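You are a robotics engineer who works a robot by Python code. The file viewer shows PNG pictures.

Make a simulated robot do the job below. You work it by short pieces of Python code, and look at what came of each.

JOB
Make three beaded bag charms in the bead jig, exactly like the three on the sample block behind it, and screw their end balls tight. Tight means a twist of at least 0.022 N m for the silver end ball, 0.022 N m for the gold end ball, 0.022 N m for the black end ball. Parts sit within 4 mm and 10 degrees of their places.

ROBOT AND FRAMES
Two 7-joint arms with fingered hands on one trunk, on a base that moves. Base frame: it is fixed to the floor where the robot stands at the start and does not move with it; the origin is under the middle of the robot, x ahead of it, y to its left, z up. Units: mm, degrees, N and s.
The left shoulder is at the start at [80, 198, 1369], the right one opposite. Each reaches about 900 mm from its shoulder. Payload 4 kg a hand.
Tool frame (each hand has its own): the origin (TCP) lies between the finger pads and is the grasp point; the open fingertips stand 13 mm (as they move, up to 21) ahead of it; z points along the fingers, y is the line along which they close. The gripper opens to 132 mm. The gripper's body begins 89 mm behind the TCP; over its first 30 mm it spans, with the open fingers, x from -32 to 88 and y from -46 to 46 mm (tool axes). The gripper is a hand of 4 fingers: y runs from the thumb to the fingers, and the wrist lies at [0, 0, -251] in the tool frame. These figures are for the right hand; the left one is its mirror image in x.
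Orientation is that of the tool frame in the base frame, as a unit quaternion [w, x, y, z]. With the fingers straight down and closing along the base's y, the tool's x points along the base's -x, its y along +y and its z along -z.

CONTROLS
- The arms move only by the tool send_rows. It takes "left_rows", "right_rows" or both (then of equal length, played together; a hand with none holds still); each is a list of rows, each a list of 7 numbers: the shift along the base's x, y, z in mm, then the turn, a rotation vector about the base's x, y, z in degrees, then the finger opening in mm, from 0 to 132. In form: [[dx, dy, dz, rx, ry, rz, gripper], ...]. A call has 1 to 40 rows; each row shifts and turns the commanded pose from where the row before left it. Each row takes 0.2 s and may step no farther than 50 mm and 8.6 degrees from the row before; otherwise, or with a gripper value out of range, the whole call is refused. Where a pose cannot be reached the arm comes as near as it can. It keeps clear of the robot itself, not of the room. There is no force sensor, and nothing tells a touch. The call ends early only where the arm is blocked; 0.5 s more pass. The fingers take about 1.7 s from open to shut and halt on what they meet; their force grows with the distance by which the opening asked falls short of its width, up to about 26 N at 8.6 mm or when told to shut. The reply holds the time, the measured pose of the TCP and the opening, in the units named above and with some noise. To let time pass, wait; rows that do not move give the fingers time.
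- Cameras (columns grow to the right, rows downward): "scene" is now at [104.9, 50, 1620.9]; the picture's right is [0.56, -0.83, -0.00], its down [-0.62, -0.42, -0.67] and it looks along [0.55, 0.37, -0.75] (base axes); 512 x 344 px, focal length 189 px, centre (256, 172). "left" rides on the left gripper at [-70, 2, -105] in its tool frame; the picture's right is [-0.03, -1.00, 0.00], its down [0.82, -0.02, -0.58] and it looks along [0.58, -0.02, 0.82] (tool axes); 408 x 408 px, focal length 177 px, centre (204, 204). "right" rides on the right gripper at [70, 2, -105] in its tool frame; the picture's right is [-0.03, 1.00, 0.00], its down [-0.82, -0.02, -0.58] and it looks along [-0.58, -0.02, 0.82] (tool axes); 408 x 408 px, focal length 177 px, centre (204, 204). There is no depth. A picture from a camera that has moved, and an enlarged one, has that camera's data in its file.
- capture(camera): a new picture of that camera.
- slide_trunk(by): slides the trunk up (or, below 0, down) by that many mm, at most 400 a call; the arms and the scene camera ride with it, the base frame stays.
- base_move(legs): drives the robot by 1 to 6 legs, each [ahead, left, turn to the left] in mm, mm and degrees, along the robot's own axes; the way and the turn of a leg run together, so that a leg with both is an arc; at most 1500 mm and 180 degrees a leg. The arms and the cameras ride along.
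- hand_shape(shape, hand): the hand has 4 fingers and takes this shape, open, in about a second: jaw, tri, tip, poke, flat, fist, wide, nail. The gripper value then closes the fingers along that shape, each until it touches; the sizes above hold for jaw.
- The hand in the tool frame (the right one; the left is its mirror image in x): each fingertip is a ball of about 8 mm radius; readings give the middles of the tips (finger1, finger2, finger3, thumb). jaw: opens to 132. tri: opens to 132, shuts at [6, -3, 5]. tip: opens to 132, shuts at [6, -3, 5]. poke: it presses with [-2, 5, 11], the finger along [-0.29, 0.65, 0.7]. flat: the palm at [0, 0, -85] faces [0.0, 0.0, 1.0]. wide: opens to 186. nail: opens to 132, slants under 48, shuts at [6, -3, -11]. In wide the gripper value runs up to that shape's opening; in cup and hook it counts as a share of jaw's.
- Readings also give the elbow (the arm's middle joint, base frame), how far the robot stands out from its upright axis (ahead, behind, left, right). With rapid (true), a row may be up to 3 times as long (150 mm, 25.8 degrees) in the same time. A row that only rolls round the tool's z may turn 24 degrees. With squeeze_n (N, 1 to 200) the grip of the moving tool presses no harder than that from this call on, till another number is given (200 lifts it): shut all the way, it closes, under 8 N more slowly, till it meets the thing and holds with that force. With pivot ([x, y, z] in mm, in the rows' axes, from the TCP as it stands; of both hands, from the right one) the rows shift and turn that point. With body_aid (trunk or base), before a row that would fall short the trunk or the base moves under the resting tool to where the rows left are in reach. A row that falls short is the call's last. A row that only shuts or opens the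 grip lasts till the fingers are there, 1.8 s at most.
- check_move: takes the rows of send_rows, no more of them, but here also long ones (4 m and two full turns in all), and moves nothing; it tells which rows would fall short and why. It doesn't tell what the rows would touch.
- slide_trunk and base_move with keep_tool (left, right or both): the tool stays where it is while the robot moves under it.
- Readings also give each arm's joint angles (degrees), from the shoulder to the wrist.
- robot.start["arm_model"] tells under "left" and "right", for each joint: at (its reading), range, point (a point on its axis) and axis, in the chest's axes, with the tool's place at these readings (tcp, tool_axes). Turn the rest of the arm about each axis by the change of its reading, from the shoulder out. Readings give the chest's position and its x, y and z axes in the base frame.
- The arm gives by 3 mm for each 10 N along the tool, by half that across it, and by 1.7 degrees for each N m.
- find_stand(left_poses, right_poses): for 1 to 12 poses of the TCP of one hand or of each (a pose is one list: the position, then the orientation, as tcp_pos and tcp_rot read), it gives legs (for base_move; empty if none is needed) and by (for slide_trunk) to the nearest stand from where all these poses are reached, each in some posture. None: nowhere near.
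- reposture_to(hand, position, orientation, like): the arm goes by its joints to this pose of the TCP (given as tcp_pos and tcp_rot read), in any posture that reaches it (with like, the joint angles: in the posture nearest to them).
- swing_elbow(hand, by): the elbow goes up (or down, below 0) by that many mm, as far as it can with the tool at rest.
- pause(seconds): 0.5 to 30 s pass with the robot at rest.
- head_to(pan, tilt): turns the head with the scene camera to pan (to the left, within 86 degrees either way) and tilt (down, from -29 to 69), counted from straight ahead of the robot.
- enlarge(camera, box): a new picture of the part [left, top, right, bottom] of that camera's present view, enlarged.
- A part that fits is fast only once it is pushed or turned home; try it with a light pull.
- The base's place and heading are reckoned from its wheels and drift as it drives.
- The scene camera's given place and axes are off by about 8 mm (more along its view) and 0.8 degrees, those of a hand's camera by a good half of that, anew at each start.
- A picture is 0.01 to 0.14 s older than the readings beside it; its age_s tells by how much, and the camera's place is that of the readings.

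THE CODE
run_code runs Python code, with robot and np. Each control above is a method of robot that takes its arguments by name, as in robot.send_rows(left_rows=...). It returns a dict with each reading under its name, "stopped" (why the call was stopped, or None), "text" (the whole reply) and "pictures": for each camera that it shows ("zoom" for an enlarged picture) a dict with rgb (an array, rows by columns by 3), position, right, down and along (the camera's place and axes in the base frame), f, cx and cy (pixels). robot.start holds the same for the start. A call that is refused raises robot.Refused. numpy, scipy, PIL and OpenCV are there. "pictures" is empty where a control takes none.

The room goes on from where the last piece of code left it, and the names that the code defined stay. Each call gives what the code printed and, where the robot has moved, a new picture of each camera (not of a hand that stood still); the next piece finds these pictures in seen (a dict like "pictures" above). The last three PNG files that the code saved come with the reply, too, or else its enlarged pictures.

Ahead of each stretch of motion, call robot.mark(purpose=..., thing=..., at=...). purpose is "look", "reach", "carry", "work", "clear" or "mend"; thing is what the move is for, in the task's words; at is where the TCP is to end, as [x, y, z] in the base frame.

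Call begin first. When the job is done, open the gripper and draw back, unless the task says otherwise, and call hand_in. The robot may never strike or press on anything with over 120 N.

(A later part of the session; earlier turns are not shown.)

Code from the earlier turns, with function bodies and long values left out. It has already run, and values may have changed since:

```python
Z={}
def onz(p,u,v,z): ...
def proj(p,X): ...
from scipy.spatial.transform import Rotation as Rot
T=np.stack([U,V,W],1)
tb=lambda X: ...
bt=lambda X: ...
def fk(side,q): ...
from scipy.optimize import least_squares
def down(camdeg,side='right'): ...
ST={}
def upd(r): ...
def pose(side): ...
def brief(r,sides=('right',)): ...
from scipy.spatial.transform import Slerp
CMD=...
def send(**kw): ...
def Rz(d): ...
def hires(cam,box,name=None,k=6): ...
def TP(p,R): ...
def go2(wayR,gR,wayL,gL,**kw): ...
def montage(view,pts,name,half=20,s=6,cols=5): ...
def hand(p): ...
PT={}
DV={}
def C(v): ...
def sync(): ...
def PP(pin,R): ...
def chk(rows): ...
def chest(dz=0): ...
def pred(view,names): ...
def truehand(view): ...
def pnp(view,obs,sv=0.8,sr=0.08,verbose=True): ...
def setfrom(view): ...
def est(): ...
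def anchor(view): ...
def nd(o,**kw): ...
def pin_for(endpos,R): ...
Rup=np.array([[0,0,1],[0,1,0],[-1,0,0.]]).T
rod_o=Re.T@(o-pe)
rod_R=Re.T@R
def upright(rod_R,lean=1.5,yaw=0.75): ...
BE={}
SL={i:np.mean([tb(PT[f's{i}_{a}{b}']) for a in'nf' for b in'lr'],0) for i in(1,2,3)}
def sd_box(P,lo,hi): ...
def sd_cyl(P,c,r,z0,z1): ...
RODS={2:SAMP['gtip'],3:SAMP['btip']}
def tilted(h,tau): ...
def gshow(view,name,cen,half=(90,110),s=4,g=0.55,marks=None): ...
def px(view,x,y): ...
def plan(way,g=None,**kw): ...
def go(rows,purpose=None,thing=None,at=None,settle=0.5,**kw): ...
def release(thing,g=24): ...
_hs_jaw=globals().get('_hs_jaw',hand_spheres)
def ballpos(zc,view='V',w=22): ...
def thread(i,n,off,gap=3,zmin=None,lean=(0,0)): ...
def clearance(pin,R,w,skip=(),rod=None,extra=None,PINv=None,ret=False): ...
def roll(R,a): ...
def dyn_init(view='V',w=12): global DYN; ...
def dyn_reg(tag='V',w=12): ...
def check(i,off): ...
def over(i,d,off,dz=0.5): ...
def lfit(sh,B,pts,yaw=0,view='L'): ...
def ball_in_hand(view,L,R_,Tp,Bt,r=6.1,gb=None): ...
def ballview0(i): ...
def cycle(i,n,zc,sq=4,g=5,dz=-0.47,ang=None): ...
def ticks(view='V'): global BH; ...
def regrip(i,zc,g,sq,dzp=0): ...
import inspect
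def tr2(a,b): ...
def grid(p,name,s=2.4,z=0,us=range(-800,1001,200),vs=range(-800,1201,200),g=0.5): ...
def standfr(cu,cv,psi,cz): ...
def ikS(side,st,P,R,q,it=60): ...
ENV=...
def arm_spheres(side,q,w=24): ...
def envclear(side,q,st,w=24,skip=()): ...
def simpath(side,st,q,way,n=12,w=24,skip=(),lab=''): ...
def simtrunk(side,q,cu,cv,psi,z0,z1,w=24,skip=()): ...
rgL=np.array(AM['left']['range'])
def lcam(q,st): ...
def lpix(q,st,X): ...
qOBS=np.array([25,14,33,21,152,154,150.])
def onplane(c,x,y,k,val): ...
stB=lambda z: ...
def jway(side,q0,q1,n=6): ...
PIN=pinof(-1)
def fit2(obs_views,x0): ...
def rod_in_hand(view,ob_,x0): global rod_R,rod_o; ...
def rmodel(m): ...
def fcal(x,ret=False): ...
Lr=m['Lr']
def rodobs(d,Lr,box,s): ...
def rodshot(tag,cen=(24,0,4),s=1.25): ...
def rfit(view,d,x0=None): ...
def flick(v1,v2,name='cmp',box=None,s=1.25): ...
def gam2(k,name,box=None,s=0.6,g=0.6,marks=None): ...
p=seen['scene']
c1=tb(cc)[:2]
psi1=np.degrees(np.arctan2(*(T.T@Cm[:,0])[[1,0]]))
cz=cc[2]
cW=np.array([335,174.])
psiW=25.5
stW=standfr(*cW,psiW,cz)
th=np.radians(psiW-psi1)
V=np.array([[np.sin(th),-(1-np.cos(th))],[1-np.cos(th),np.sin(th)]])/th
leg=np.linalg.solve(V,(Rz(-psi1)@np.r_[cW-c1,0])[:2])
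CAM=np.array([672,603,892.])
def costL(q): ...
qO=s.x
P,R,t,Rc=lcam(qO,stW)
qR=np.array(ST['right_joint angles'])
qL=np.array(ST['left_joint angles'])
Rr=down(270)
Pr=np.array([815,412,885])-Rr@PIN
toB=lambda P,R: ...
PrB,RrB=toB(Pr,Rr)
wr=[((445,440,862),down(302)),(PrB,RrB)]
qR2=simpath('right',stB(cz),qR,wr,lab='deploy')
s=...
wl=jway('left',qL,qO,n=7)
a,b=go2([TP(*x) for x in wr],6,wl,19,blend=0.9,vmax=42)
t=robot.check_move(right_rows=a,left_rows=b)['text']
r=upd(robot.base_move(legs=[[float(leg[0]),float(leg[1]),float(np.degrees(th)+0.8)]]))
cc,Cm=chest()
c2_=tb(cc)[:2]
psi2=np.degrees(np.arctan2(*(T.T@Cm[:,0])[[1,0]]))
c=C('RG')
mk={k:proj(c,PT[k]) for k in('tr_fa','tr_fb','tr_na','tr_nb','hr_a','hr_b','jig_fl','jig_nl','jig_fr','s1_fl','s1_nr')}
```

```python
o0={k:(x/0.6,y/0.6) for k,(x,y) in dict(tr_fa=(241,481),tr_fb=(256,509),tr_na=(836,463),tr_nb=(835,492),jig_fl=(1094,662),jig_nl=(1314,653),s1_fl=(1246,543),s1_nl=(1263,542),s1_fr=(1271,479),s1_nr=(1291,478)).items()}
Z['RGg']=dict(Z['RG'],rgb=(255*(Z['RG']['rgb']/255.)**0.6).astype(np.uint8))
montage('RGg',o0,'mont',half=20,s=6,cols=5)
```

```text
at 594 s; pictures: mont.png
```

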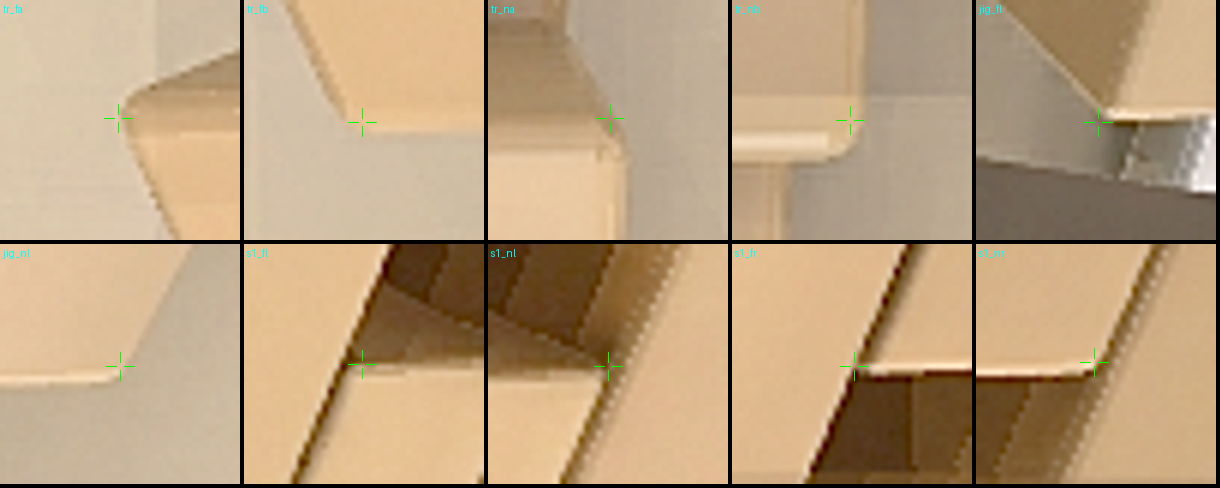

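```python
o1=nd(o0,tr_fa=(2,5),tr_fb=(-8,8),tr_na=(14,28),tr_nb=(8,36),jig_fl=(8,-3),jig_nl=(-2,12),s1_fl=(-14,3),s1_nl=(2,4),s1_fr=(2,8),s1_nr=(4,6))
pnp('RG',o1,sv=5,sr=0.5)
P0_,R0_=hand('RG');P1_,R1_=truehand('RG');print('true - read',tb(P1_+R1_@PIN)-tb(P0_+R0_@PIN),np.degrees(Rot.from_matrix(T.T@R1_@R0_.T@T).as_rotvec()))
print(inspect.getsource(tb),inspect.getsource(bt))
hires('left',[204,0,408,136],'LG');DV['LG']=np.zeros(6);c=C('LG');gam2('LG','k2',s=1.1,marks={k:proj(c,PT[k]) for k in('jig_fl','jig_nl','jig_fr','s1_fl','s1_nr','s1_nl','s1_fr')});print(tb(c['position']))
```

```text
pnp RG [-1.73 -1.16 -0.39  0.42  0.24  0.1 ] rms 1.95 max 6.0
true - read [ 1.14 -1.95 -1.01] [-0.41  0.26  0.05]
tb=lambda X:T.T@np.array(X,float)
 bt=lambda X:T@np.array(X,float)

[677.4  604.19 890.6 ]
at 594 s; pictures: k2.png
```

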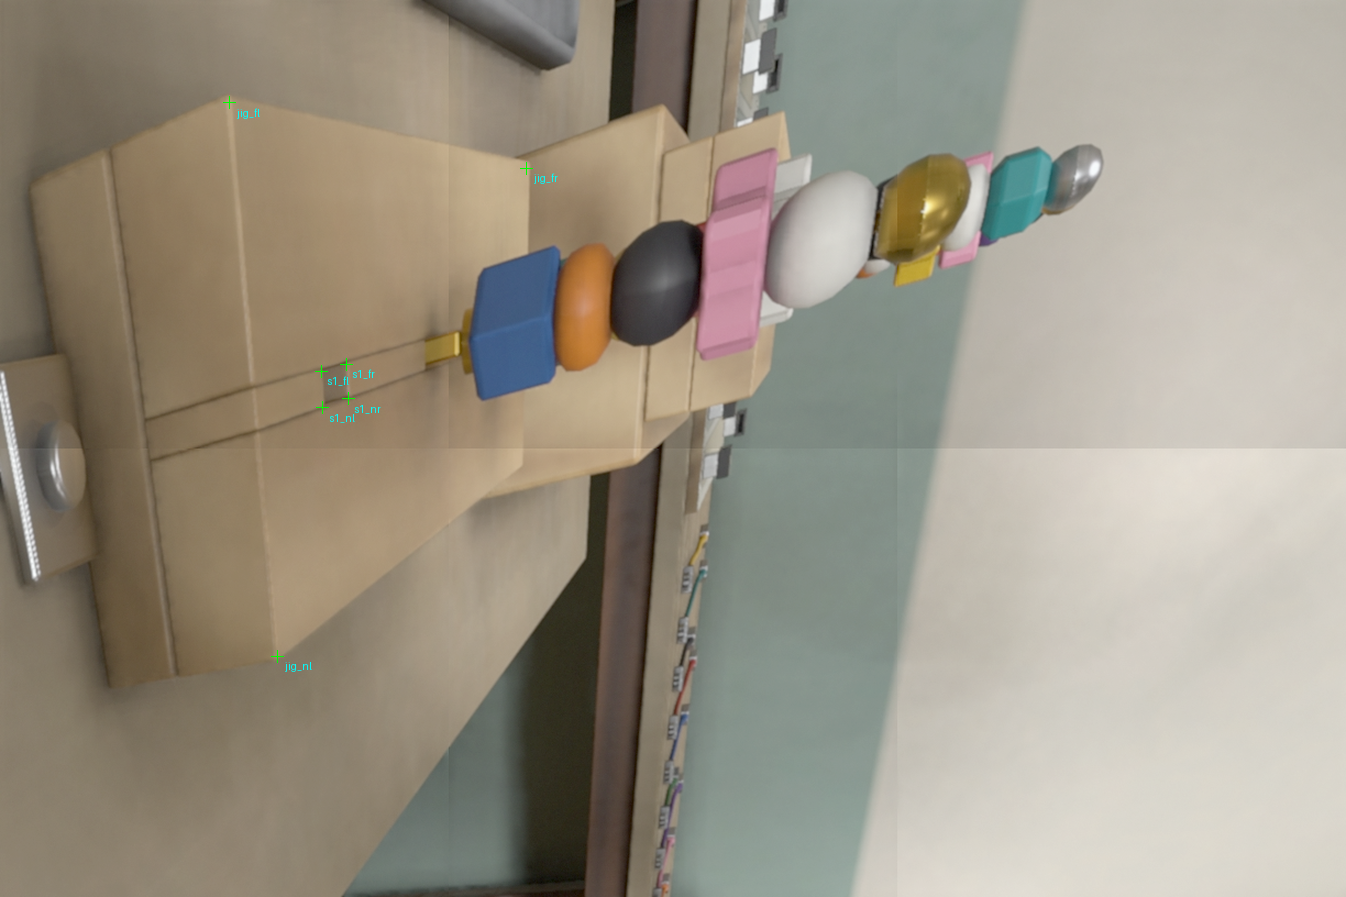

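```python
print(setfrom('RG'))
RK=down(270.5)
rows=plan([(np.array([815,412,835]),RK)],6,vmax=18)
r=go(rows,'carry','silver rod',PP(np.array([815,412,827]),RK)[0])
hires('right',[0,68,408,272],'RH');anchor('RH');c=C('RH')
Z['RHg']=dict(Z['RH'],rgb=(255*(Z['RH']['rgb']/255.)**0.6).astype(np.uint8))
oh=pred('RH',['tr_fa','tr_fb','tr_na','tr_nb','hr_a','hr_b','jig_fl','jig_nl','s1_fl','s1_nr']);montage('RHg',oh,'mont')
gshow('RH','fu',proj(c,bt(est()[0]+[0,-24,-4])),half=(330,420),s=1.25,g=0.5)
```

```text
(array([813.92, 409.31, 883.47]), array([[-0.01, -1.  , -0.  ],
       [-1.  ,  0.01, -0.01],
       [ 0.01,  0.  , -1.  ]]))
t 595.9 rows 5 read [815.06 413.1  833.87] est [815. 412. 835.] open 5.9 q [-23.2, 14.9, 25.0, 54.6, 141.7, 115.2, 9.6]
at 596 s; pictures: scene, right, mont.png, fu.png
```

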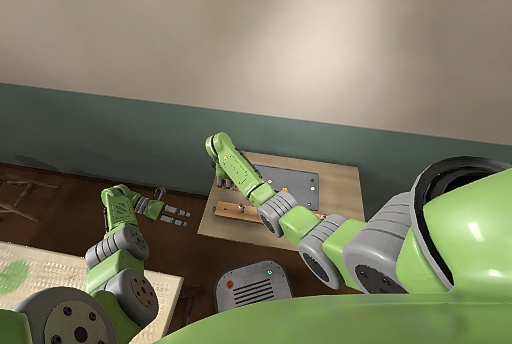

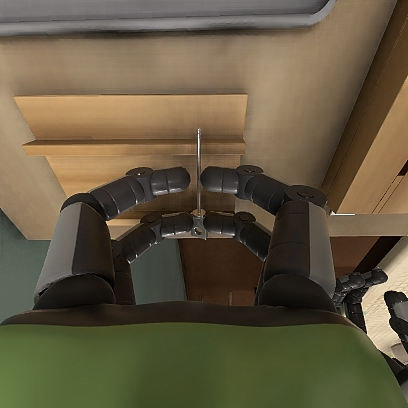

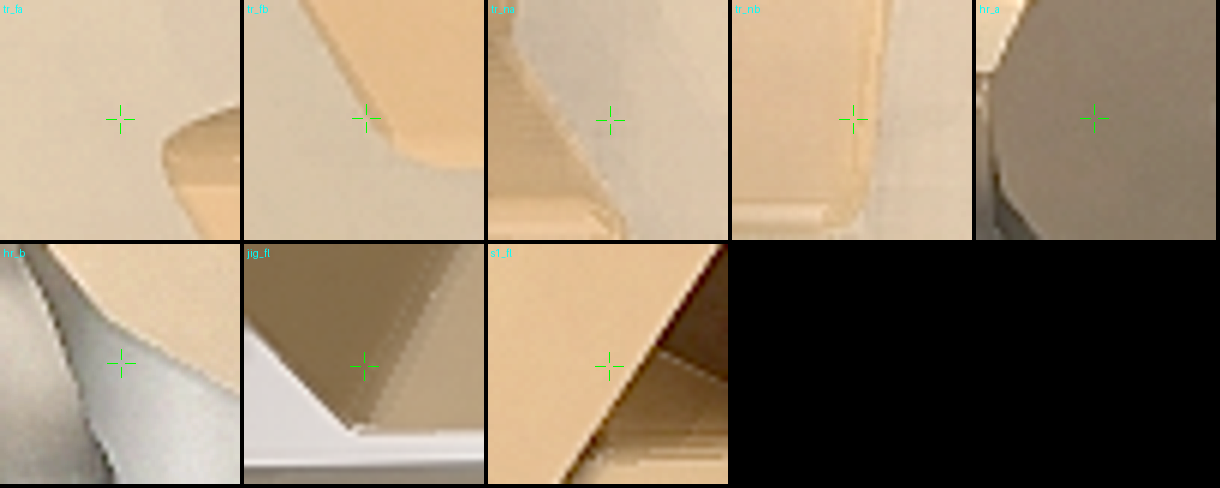

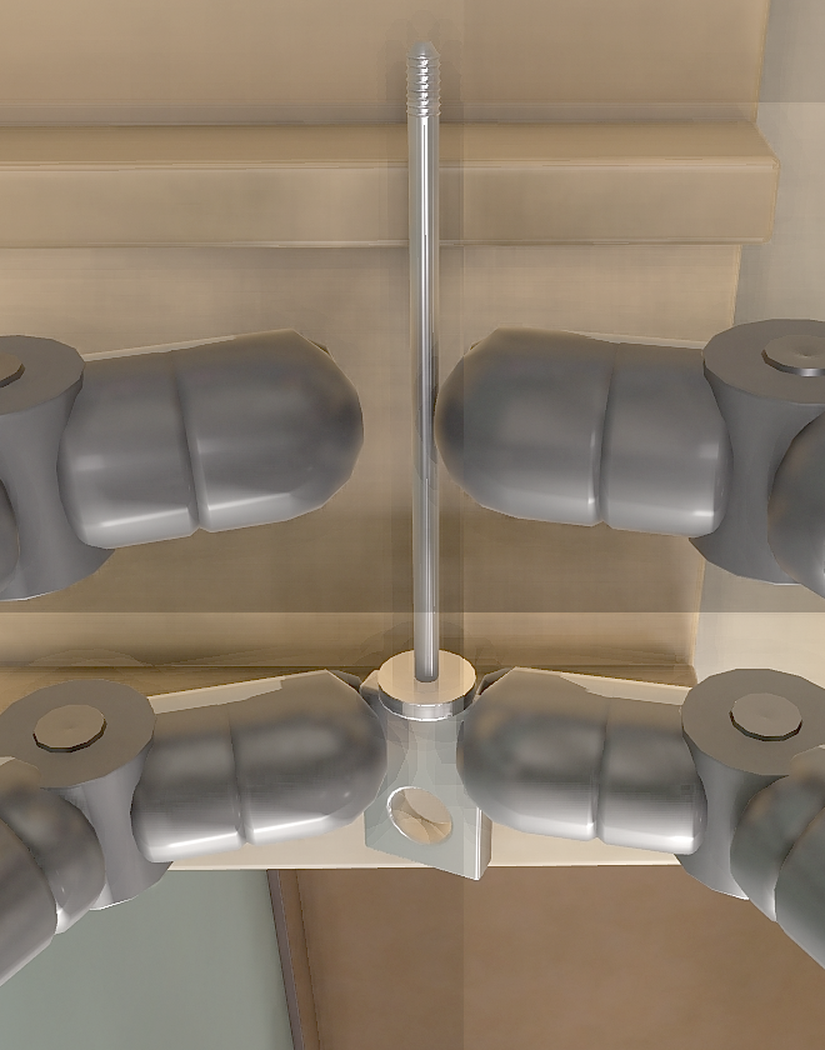

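```python
oh1=nd(oh,tr_fa=(45,45),tr_fb=(30,42),tr_na=(12,108),tr_nb=(5,102),jig_fl=(-5,65),s1_fl=(-18,85),hr_a=None,hr_b=None)
pnp('RH',oh1,sv=3,sr=0.25);print(setfrom('RH'))
o5,R5=rfit('RH',dict(a=(365,845),b=(478,879),eye=(420,814),tip=(424,42),base=(427,675)))
print('low corner at bar',(o5+6*R5[:,0])[2]-6.8*abs(R5[2,1])-2*abs(R5[2,2]),'shank bottom at bar',(o5+70*R5[:,0])-[0,0,1.4])
```

```text
pnp RH [-0.79 -0.37 -1.14  0.2   0.28 -0.09] rms 2.03 max 4.7
(array([815.1 , 410.75, 834.78]), array([[ 0.01, -1.  ,  0.  ],
       [-1.  , -0.01,  0.  ],
       [-0.  , -0.  , -1.  ]]))
rod fit rms 0.75 end [814.75 429.5  829.99] axis [-0.01 -1.   -0.06] width [ 0.93  0.01 -0.38] tip [813.5  346.01 825.1 ] sd [0.08 0.26 0.22 1.15 0.87 0.23]
in hand: end [-18.75   0.13   4.83] 18mm [-0.78  0.62  5.85] collar [3.51 0.73 6.09] tip [64.73  2.38  9.54] | yaw 1.5 tipdown 3.2 roll 21.6
low corner at bar 825.2317034743785 shank bottom at bar [813.71 359.63 824.5 ]
at 596 s; pictures: none, as the robot has not moved
```

```python
r=go([[*map(float,T@np.array(d_)),0,0,0,6] for d_ in([0,0.5,-3],[0,0.5,-3],[0,0,-1.5])])
release('silver rod',22);r=upd(robot.pause(seconds=0.5))
hires('right',[0,68,408,272],'RI');anchor('RI');c=C('RI')
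Z['RIg']=dict(Z['RI'],rgb=(255*(Z['RI']['rgb']/255.)**0.6).astype(np.uint8))
oh=pred('RI',['tr_fa','tr_fb','tr_na','tr_nb','jig_fl']);montage('RIg',oh,'mont')
gshow('RI','fu',proj(c,bt(est()[0]+[0,-24,-4])),half=(330,420),s=1.25,g=0.5)
```

```text
t 597.3 rows 3 read [815.58 412.32 826.39] est [815.1  411.75 827.28] open 5.9 q [-23.1, 15.6, 23.6, 53.8, 142.7, 113.3, 10.6]
released 598.6 19.3
at 599 s; pictures: scene, right, mont.png, fu.png
```

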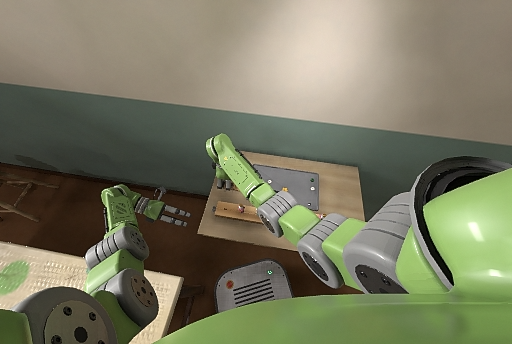

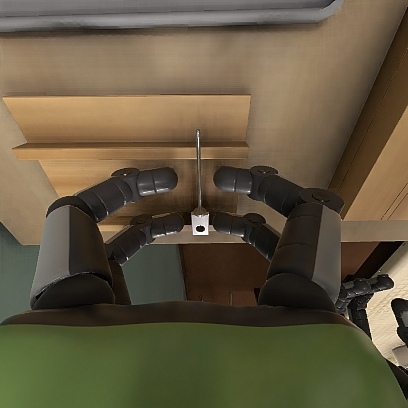

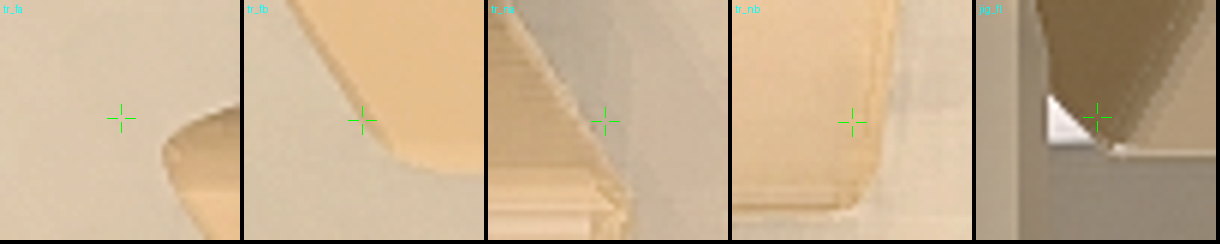

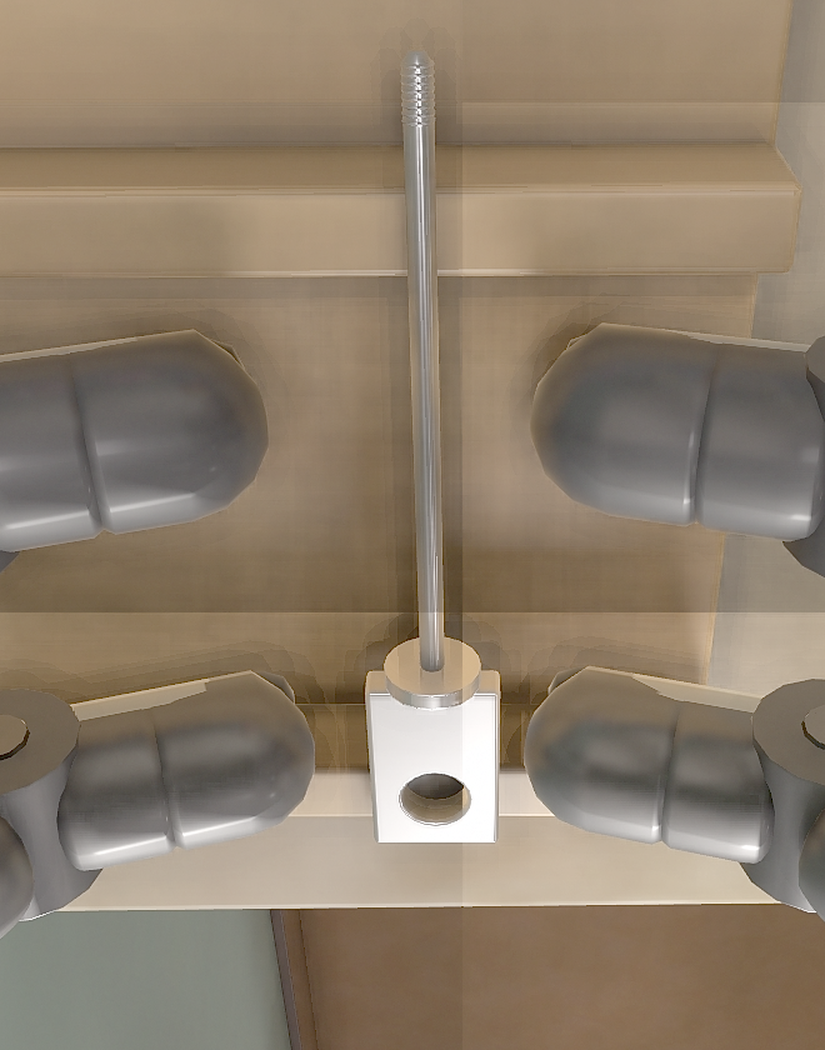

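```python
oh1=nd(oh,tr_fa=(45,50),tr_fb=(38,48),tr_na=(20,85),tr_nb=(8,90),jig_fl=(18,35))
pnp('RI',oh1,sv=3,sr=0.2);print(setfrom('RI'))
o5,R5=rfit('RI',dict(a=(378,841),b=(494,841),sa=(371,695),sb=(496,695),eye=(435,798),tip=(417,56),base=(431,662)))
c=C('RI');print('far bar edges',[tb(onz(c,*px('RI',x,y),816.8)) for x,y in((340,771),(340,816),(520,771),(520,815))],'rack floor', [onplane(c,*px('RI',340,704),1,v_) for v_ in(421.5,422.5)])
```

```text
pnp RI [-0.91 -2.04 -0.78 -0.    0.05 -0.27] rms 2.36 max 6.6
(array([815.31, 410.67, 826.78]), array([[ 0.01, -1.  ,  0.01],
       [-1.  , -0.01,  0.  ],
       [-0.  , -0.01, -1.  ]]))
rod fit rms 1.29 end [813.91 430.3  817.74] axis [ 0.   -1.    0.01] width [1. 0. 0.] tip [814.25 346.67 818.56] sd [0.07 0.28 0.23 0.87 0.62 0.09]
in hand: end [-19.62   1.19   9.09] 18mm [-1.62  1.35  8.85] collar [2.68 1.39 8.8 ] tip [64.01  1.94  7.99] | yaw 0.5 tipdown -0.8 roll 0.2
far bar edges [array([824.57, 422.28, 816.8 ]), array([824.96, 429.17, 816.8 ]), array([804.54, 422.21, 816.8 ]), array([804.38, 428.93, 816.8 ])] rack floor [array([825.42, 421.5 , 805.99]), array([825.57, 422.5 , 804.76])]
at 599 s; pictures: none, as the robot has not moved
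```

```python
RG2=tilted(270.2,5);tgt=o5+18.4*R5[:,0];print(tgt,RG2)
r=go(plan([(tgt,RG2)],22,n=4),'reach','silver rod',PP(tgt,RG2)[0])
rodshot('RJ');anchor('RJ')
```

```text
[813.98 411.91 817.92] [[ 0.   -1.   -0.  ]
 [-1.   -0.    0.09]
 [-0.09  0.   -1.  ]]
t 601.0 rows 4 read [814.04 416.87 818.63] est [813.98 411.91 817.92] open 20.9 q [-21.8, 13.3, 22.5, 57.0, 148.8, 108.1, 12.8]
at 601 s; pictures: scene, right, fu.png
```

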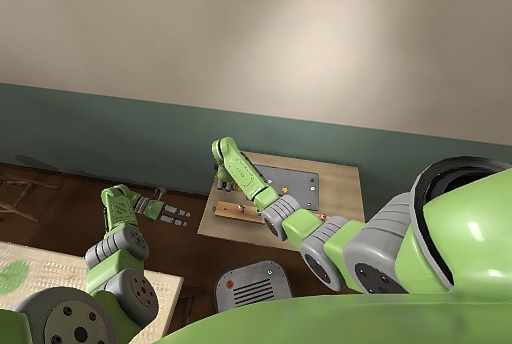

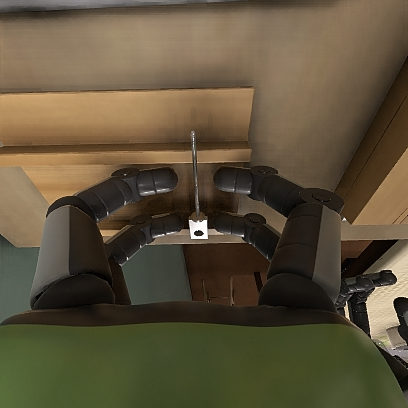

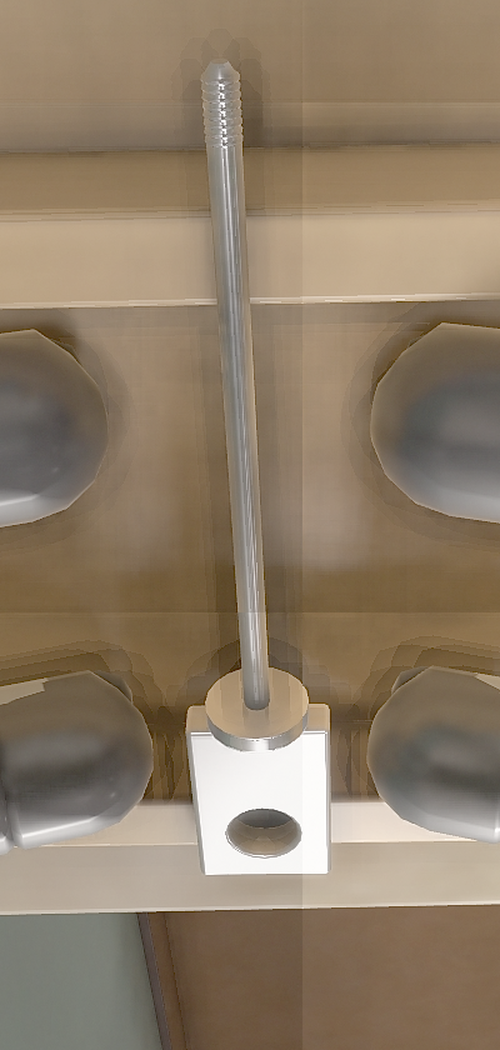

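```python
o6,R6=rfit('RJ',dict(a=(203,873),b=(325,873),sa=(192,733),sb=(326,731),eye=(263,833),tip=(219,62),base=(256,700)));print(ST['right_fingertips'])
```

```text
rod fit rms 1.14 end [813.68 428.5  818.06] axis [ 0.01 -1.    0.  ] width [ 1.    0.01 -0.01] tip [814.3  344.86 818.27] sd [0.07 0.33 0.21 0.74 0.53 0.09]
in hand: end [-16.54   0.25   1.31] 18mm [ 1.39  0.18 -0.3 ] collar [ 5.67  0.16 -0.69] tip [66.76 -0.08 -6.18] | yaw -0.2 tipdown -5.1 roll 0.4
[[18.5, 18.9, -11.6], [-18.2, 19.0, -11.5], [-18.0, -17.8, -11.2], [18.2, -19.1, -11.1]]
at 601 s; pictures: none, as the robot has not moved
```

```python
d_=T@np.array([0,-2.0,0.2])
r=send(right_rows=[[*map(float,d_),0,0,0,22],[0,0,0,0,0,0,22],[0,0,0,0,0,0,6]],squeeze_n=5);r=upd(robot.pause(seconds=0.6));print(r['right_opening'],r['right_fingertips'])
rodshot('RK');anchor('RK')
```

```text
8.7 [[18.1, 7.0, -13.4], [-18.6, 13.1, -10.8], [-18.3, -13.2, -11.2], [18.3, -11.3, -12.6]]
at 603 s; pictures: scene, right, fu.png
```

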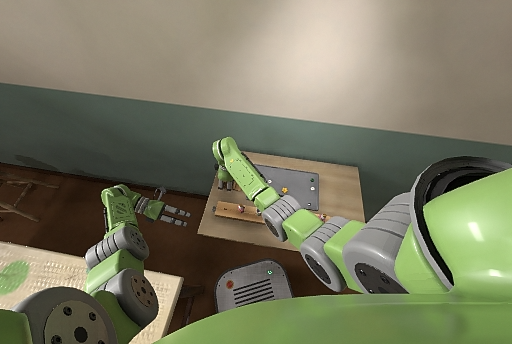

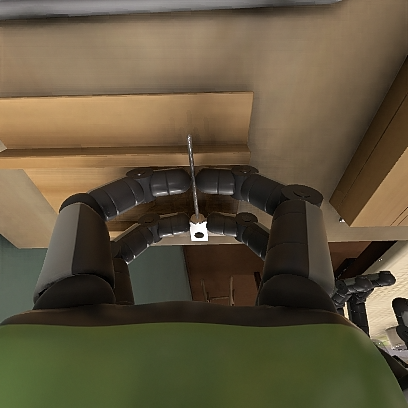

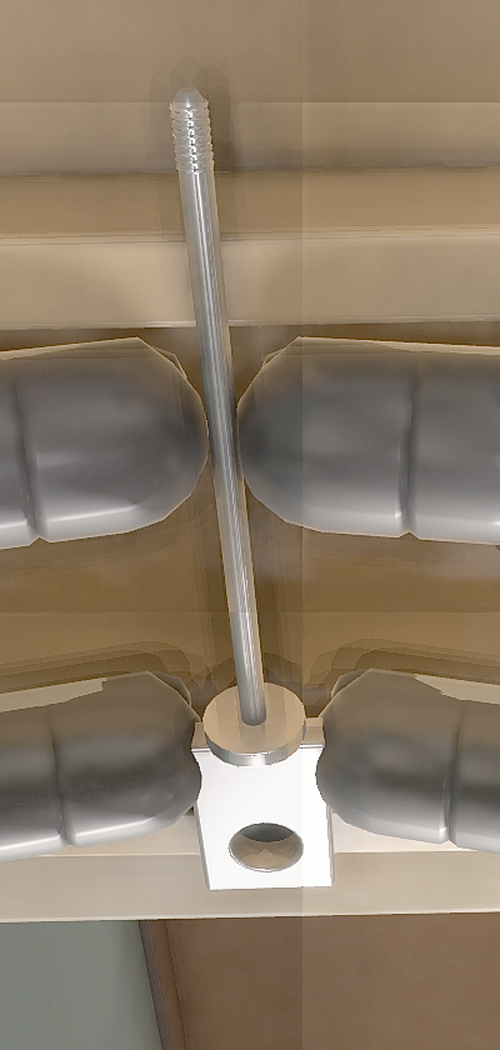

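```python
robot.mark(purpose='carry',thing='silver rod',at=[float(x) for x in bt([690,369,858])])
r=go([[0,0,z_,0,0,0,6] for z_ in(3,7,9,7)]);print(r['right_fingertips'])
rodshot('RL');anchor('RL');print(Rup)
```

```text
t 605.1 rows 4 read [814.26 412.98 844.63] est [813.98 409.91 844.12] open 8.7 q [-21.7, 11.2, 26.3, 59.6, 145.7, 114.1, 9.8]
[[18.1, 7.0, -13.4], [-18.6, 13.1, -10.8], [-18.3, -13.2, -11.2], [18.3, -11.3, -12.6]]
[[ 0.  0. -1.]
 [ 0.  1.  0.]
 [ 1.  0.  0.]]
at 605 s; pictures: scene, right, fu.png
```

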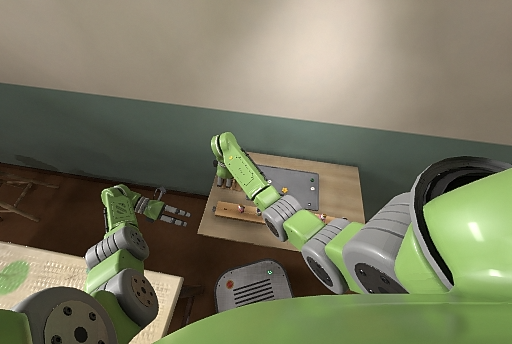

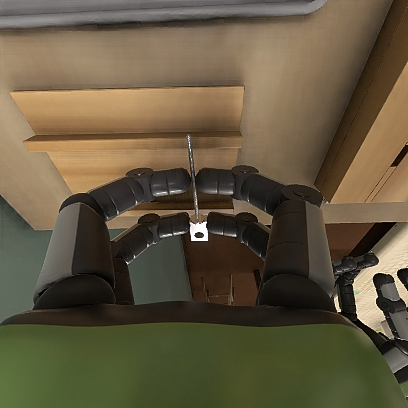

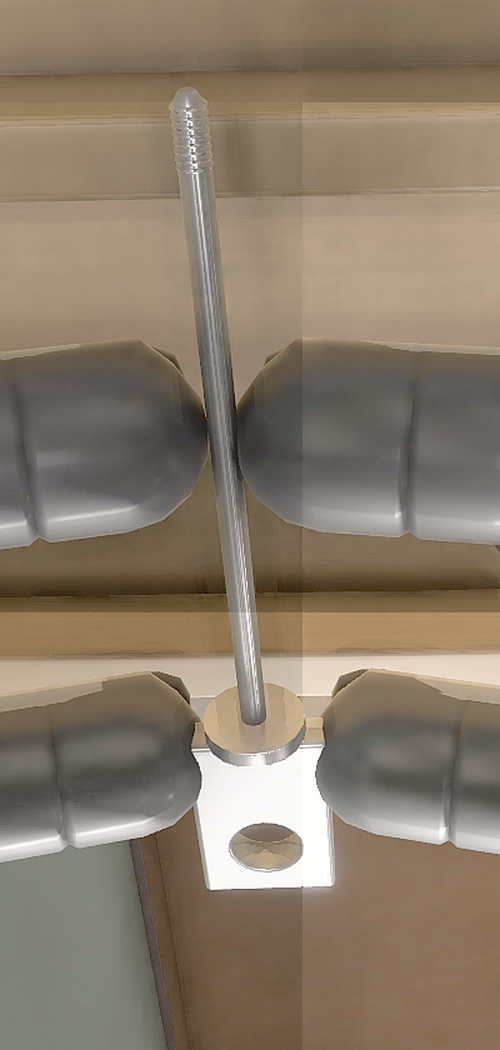

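```python
o7,R7=rfit('RL',dict(a=(208,888),b=(329,886),sa=(196,749),sb=(323,745),eye=(266,847),tip=(187,89),base=(254,716)))
RU1=upright(rod_R,lean=1.0);print(RU1,'pitch up',np.degrees(RU1[2,2]))
endI=np.r_[SL[1][:2],827.55+9];pinI=pin_for(endI,RU1);print(pinI)
qR=np.array(ST['right_joint angles']);cc,Cm=chest();stW=(tb(cc),T.T@Cm);print(stW[0])
pe,Re=est();sl=Slerp([0,1],Rot.from_matrix([Re,RU1]));print(np.degrees(Rot.from_matrix(RU1@Re.T).magnitude()))
def rodclear(pin,R):
    pts=pin+(rod_o+np.outer(np.linspace(0,Lr,12),rod_R[:,0]))@R.T
    return min((sd_box(pts,[649,189,800],[711,409,827.6])).min(),(sd_cyl(pts,RODS[2],14,827,910)).min(),sd_box(pts,[781,330,800],[932,435,818]).min())
def leftclear(q):
    S=arm_spheres('right',q,10);L=arm_spheres('left',np.array(ST['left_joint angles']),19)
    return (np.linalg.norm(S[:,None,:3]-L[None,:,:3],axis=2)-S[:,None,3]-L[None,:,3]).min()
def simrows(rows,q,w=10,verbose=True):
    p,R,_=CMD['right'];out=[]
    for x in rows:
        p=p+np.array(x[:3]);R=Rot.from_rotvec(np.radians(x[3:6])).as_matrix()@R
        q,e=ikS('right',stW,tb(p),T.T@R,q,it=15);pin=tb(p+R@PIN);c,k=clearance(pin,T.T@R,w,rod=1)
        S=arm_spheres('right',q,w)[:21];W=stW[0]+S[:,:3]@stW[1].T
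        ca=min((sd_box(W,*ENV[k_])-S[:,3]).min() for k_ in('top','stuff','samp'))
        if verbose: print(np.round(pin),np.round(q),'e%.0f'%e,'hand %.0f%s'%(c,k),'rod %.0f'%rodclear(pin,T.T@R),'arm %.0f'%ca,'left %.0f'%leftclear(q),'J3',np.round(fk('right',q)[2][2]))
    return q
way=[(np.array([790,400,895]),sl(0.3).as_matrix()),(np.array([720,378,905]),sl(0.72).as_matrix()),(np.r_[pinI[:2],882],sl(1).as_matrix()),(pinI,RU1)]
rows=plan(way,6,wmax=7,vmax=24,blend=1.0);_=simrows(rows,qR);print(chk(rows))
```

```text
rod fit rms 2.03 end [813.11 428.48 844.62] axis [ 0.04 -1.   -0.01] width [ 1.    0.04 -0.02] tip [816.61 344.91 843.69] sd [0.07 0.34 0.21 0.74 0.54 0.1 ]
in hand: end [-18.55   0.81   1.13] 18mm [-0.61  0.12 -0.24] collar [ 3.67 -0.05 -0.57] tip [64.79 -2.4  -5.23] | yaw -2.2 tipdown -4.4 roll 1.2
[[ 0.09  0.03  1.  ]
 [-0.04 -1.    0.03]
 [ 0.99 -0.04 -0.09]] pitch up -5.349961677901051
[679.94 368.78 855.14]
[ 335.26  175.43 1356.5 ]
119.39875026507961
[812. 409. 848.] [-23.  11.  26.  60. 143. 116.   8.] e0 hand 19rack rod 30 arm 55 left 155 J3 [ 108. -186. -165.]
[808. 408. 857.] [-25.  10.  28.  61. 137. 118.   5.] e0 hand 29rack rod 38 arm 64 left 152 J3 [ 104. -187. -165.]
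[803. 406. 867.] [-28.   9.  31.  62. 130. 121.   1.] e0 hand 39rack rod 46 arm 69 left 151 J3 [  99. -187. -166.]
[799. 404. 877.] [-31.   7.  33.  61. 123. 122.  -3.] e0 hand 48rack rod 54 arm 75 left 150 J3 [  94. -189. -167.]
[794. 402. 886.] [-34.   5.  36.  61. 116. 124.  -6.] e0 hand 57rack rod 62 arm 81 left 150 J3 [  89. -191. -167.]
[788. 400. 893.] [-37.   3.  39.  61. 111. 124.  -9.] e0 hand 63rack rod 68 arm 86 left 149 J3 [  84. -194. -168.]
[779. 397. 897.] [-41.   0.  41.  60. 105. 124. -10.] e0 hand 56rod2 rod 70 arm 88 left 123 J3 [  78. -198. -168.]
[769. 395. 898.] [-44.  -2.  42.  59. 100. 123. -11.] e0 hand 48rod2 rod 72 arm 82 left 97 J3 [  73. -203. -168.]
[759. 392. 899.] [-47.  -4.  43.  59.  95. 123. -12.] e0 hand 41rod2 rod 73 arm 75 left 72 J3 [  69. -208. -167.]
[749. 389. 900.] [-51.  -6.  44.  58.  91. 122. -13.] e0 hand 34rod2 rod 68 arm 66 left 50 J3 [  66. -213. -167.]
[740. 386. 902.] [-54.  -8.  45.  57.  86. 121. -14.] e0 hand 28rod2 rod 64 arm 59 left 34 J3 [  63. -218. -166.]
[730. 382. 903.] [-57. -10.  46.  56.  82. 121. -15.] e0 hand 24rod2 rod 62 arm 56 left 24 J3 [  61. -224. -165.]
[722. 379. 904.] [-60. -12.  46.  55.  77. 120. -16.] e0 hand 21rod2 rod 60 arm 54 left 22 J3 [  60. -229. -164.]
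[713. 377. 901.] [-63. -13.  45.  53.  74. 119. -16.] e0 hand 18rod2 rod 56 arm 54 left 29 J3 [  60. -233. -164.]
[704. 375. 896.] [-66. -14.  44.  52.  70. 118. -16.] e0 hand 15rod2 rod 51 arm 56 left 44 J3 [  61. -235. -163.]
[696. 373. 891.] [-68. -14.  43.  50.  66. 117. -16.] e0 hand 12rod2 rod 45 arm 61 left 64 J3 [  62. -237. -163.]
[688. 371. 886.] [-71. -15.  41.  48.  62. 116. -16.] e0 hand 10rod2 rod 40 arm 69 left 76 J3 [  63. -239. -163.]
[682. 369. 877.] [-72. -14.  39.  45.  59. 115. -15.] e0 hand 8rod2 rod 31 arm 71 left 73 J3 [  65. -238. -163.]
[680. 369. 863.] [-73. -12.  36.  43.  59. 115. -12.] e0 hand 11rod2 rod 17 arm 59 left 69 J3 [  67. -232. -164.]
[680. 369. 855.] [-73. -10.  35.  41.  60. 114. -11.] e0 hand 8rod2 rod 9 arm 53 left 67 J3 [  68. -228. -165.]
True
at 605 s; pictures: scene
```

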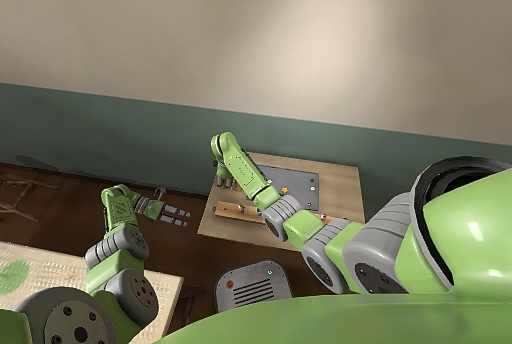

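```python
way=[(np.array([795,402,890]),tilted(312,-10)),(np.array([750,388,900]),tilted(346,-42)),(np.array([700,374,895]),tilted(360,-72)),(np.r_[pinI[:2],875],RU1),(pinI,RU1)]
rows=plan(way,6,wmax=7.4,vmax=24,blend=1.0);_=simrows(rows,qR);print(chk(rows))
```

```text
[813. 410. 847.] [-22.  12.  26.  59. 144. 116.   6.] e0 hand 18rack rod 29 arm 54 left 157 J3 [ 110. -186. -164.]
[810. 409. 854.] [-23.  13.  27.  59. 141. 118.  -1.] e0 hand 26rack rod 35 arm 61 left 158 J3 [ 111. -185. -164.]
[807. 408. 861.] [-24.  13.  29.  58. 137. 121.  -9.] e0 hand 35rack rod 42 arm 70 left 161 J3 [ 111. -184. -164.]
[803. 407. 869.] [-25.  13.  31.  56. 133. 124. -16.] e0 hand 42rack rod 49 arm 77 left 165 J3 [ 110. -184. -164.]
[800. 405. 877.] [-26.  12.  33.  55. 130. 126. -24.] e0 hand 50rack rod 56 arm 83 left 170 J3 [ 109. -184. -164.]
[797. 404. 884.] [-27.  11.  36.  53. 126. 128. -31.] e0 hand 58rack rod 62 arm 89 left 175 J3 [ 106. -184. -165.]
[792. 402. 890.] [-29.  10.  39.  52. 123. 128. -37.] e0 hand 63rack rod 67 arm 93 left 174 J3 [ 102. -185. -165.]
[785. 400. 892.] [-32.   6.  42.  53. 118. 127. -39.] e0 hand 66rack rod 68 arm 94 left 164 J3 [  93. -189. -167.]
[778. 398. 894.] [-36.   3.  44.  54. 114. 125. -41.] e0 hand 68rack rod 70 arm 96 left 150 J3 [  84. -194. -168.]
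[770. 396. 895.] [-39.  -0.  46.  54. 110. 123. -42.] e0 hand 61rod2 rod 72 arm 94 left 137 J3 [  77. -200. -168.]
[763. 393. 897.] [-42.  -4.  48.  55. 107. 121. -44.] e0 hand 54rod2 rod 70 arm 89 left 113 J3 [  70. -206. -168.]
[757. 391. 898.] [-45.  -7.  49.  57. 103. 118. -45.] e0 hand 47rod2 rod 67 arm 84 left 90 J3 [  63. -213. -167.]
[749. 388. 899.] [-48. -10.  50.  58. 100. 116. -45.] e0 hand 40rod2 rod 64 arm 77 left 70 J3 [  58. -221. -165.]
[739. 385. 899.] [-52. -13.  49.  59.  95. 113. -41.] e0 hand 29rod2 rod 59 arm 64 left 50 J3 [  54. -230. -164.]
[728. 382. 898.] [-57. -16.  48.  60.  89. 111. -37.] e0 hand 20rod2 rod 55 arm 56 left 39 J3 [  52. -237. -162.]
[717. 379. 896.] [-61. -18.  47.  60.  83. 110. -33.] e0 hand 13rod2 rod 52 arm 54 left 41 J3 [  53. -243. -160.]
[706. 376. 895.] [-65. -19.  45.  59.  77. 109. -29.] e0 hand 10rod2 rod 50 arm 56 left 54 J3 [  54. -248. -159.]
[695. 373. 889.] [-69. -18.  41.  56.  69. 110. -24.] e0 hand 9rod2 rod 43 arm 62 left 77 J3 [  58. -247. -160.]
[685. 370. 877.] [-72. -14.  36.  50.  62. 113. -17.] e0 hand 7rod2 rod 30 arm 71 left 72 J3 [  65. -237. -163.]
[681. 369. 862.] [-73. -11.  33.  46.  59. 115. -13.] e0 hand 11rod2 rod 16 arm 58 left 68 J3 [  68. -228. -165.]
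[680. 369. 855.] [-73.  -9.  31.  45.  59. 115. -12.] e0 hand 8rod2 rod 9 arm 53 left 67 J3 [  69. -225. -166.]
True
at 605 s; pictures: scene
```

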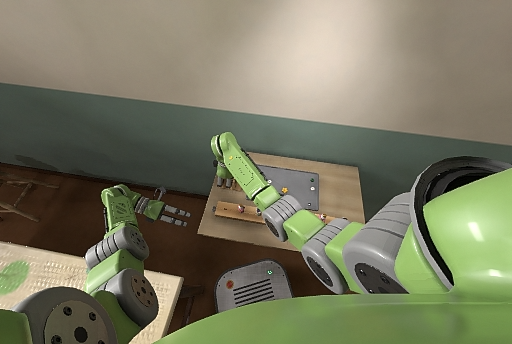

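```python
way=[(np.array([795,402,890]),tilted(312,-10)),(np.array([750,389,900]),tilted(346,-42)),(np.array([700,379,895]),tilted(360,-72)),(np.r_[pinI[:2]+[0,2.5],875],RU1),(pinI,RU1)]
rows=plan(way,6,wmax=7.4,vmax=24,blend=1.0)
r=go(rows);print(r['right_fingertips'],r['chest position'])
def slotshots(tag):
    hires('right',[136,136,272,340],'R'+tag);anchor('R'+tag);c=C('R'+tag)
    gshow('R'+tag,'sr',proj(c,bt(SL[1]+[0,0,4])),half=(110,110),s=4.5,g=0.6,marks={k:proj(c,PT['s1_'+k]) for k in('fl','fr','nl','nr')})
    hires('left',[204,0,408,136],'L'+tag);DV['L'+tag]=DV.get('LU1',np.zeros(6)).copy();c=C('L'+tag)
    gshow('L'+tag,'sl',proj(c,bt(SL[1]+[0,0,8])),half=(100,70),s=6,g=0.6,marks={k:proj(c,PT['s1_'+k]) for k in('fl','fr','nl','nr')})
    gam2('L'+tag,'k2',s=1.0)
slotshots('a')
```

```text
t 610.2 rows 21 read [678.91 372.79 854.87] est [679.94 368.78 855.14] open 8.7 q [-73.1, -7.9, 27.6, 48.5, 59.4, 115.0, -13.1]
[[18.1, 7.0, -13.4], [-18.6, 13.1, -10.8], [-18.3, -13.2, -11.2], [18.3, -11.3, -12.6]] [241.0, 290.2, 1356.8]
at 610 s; pictures: scene, right, sr.png, sl.png, k2.png
```

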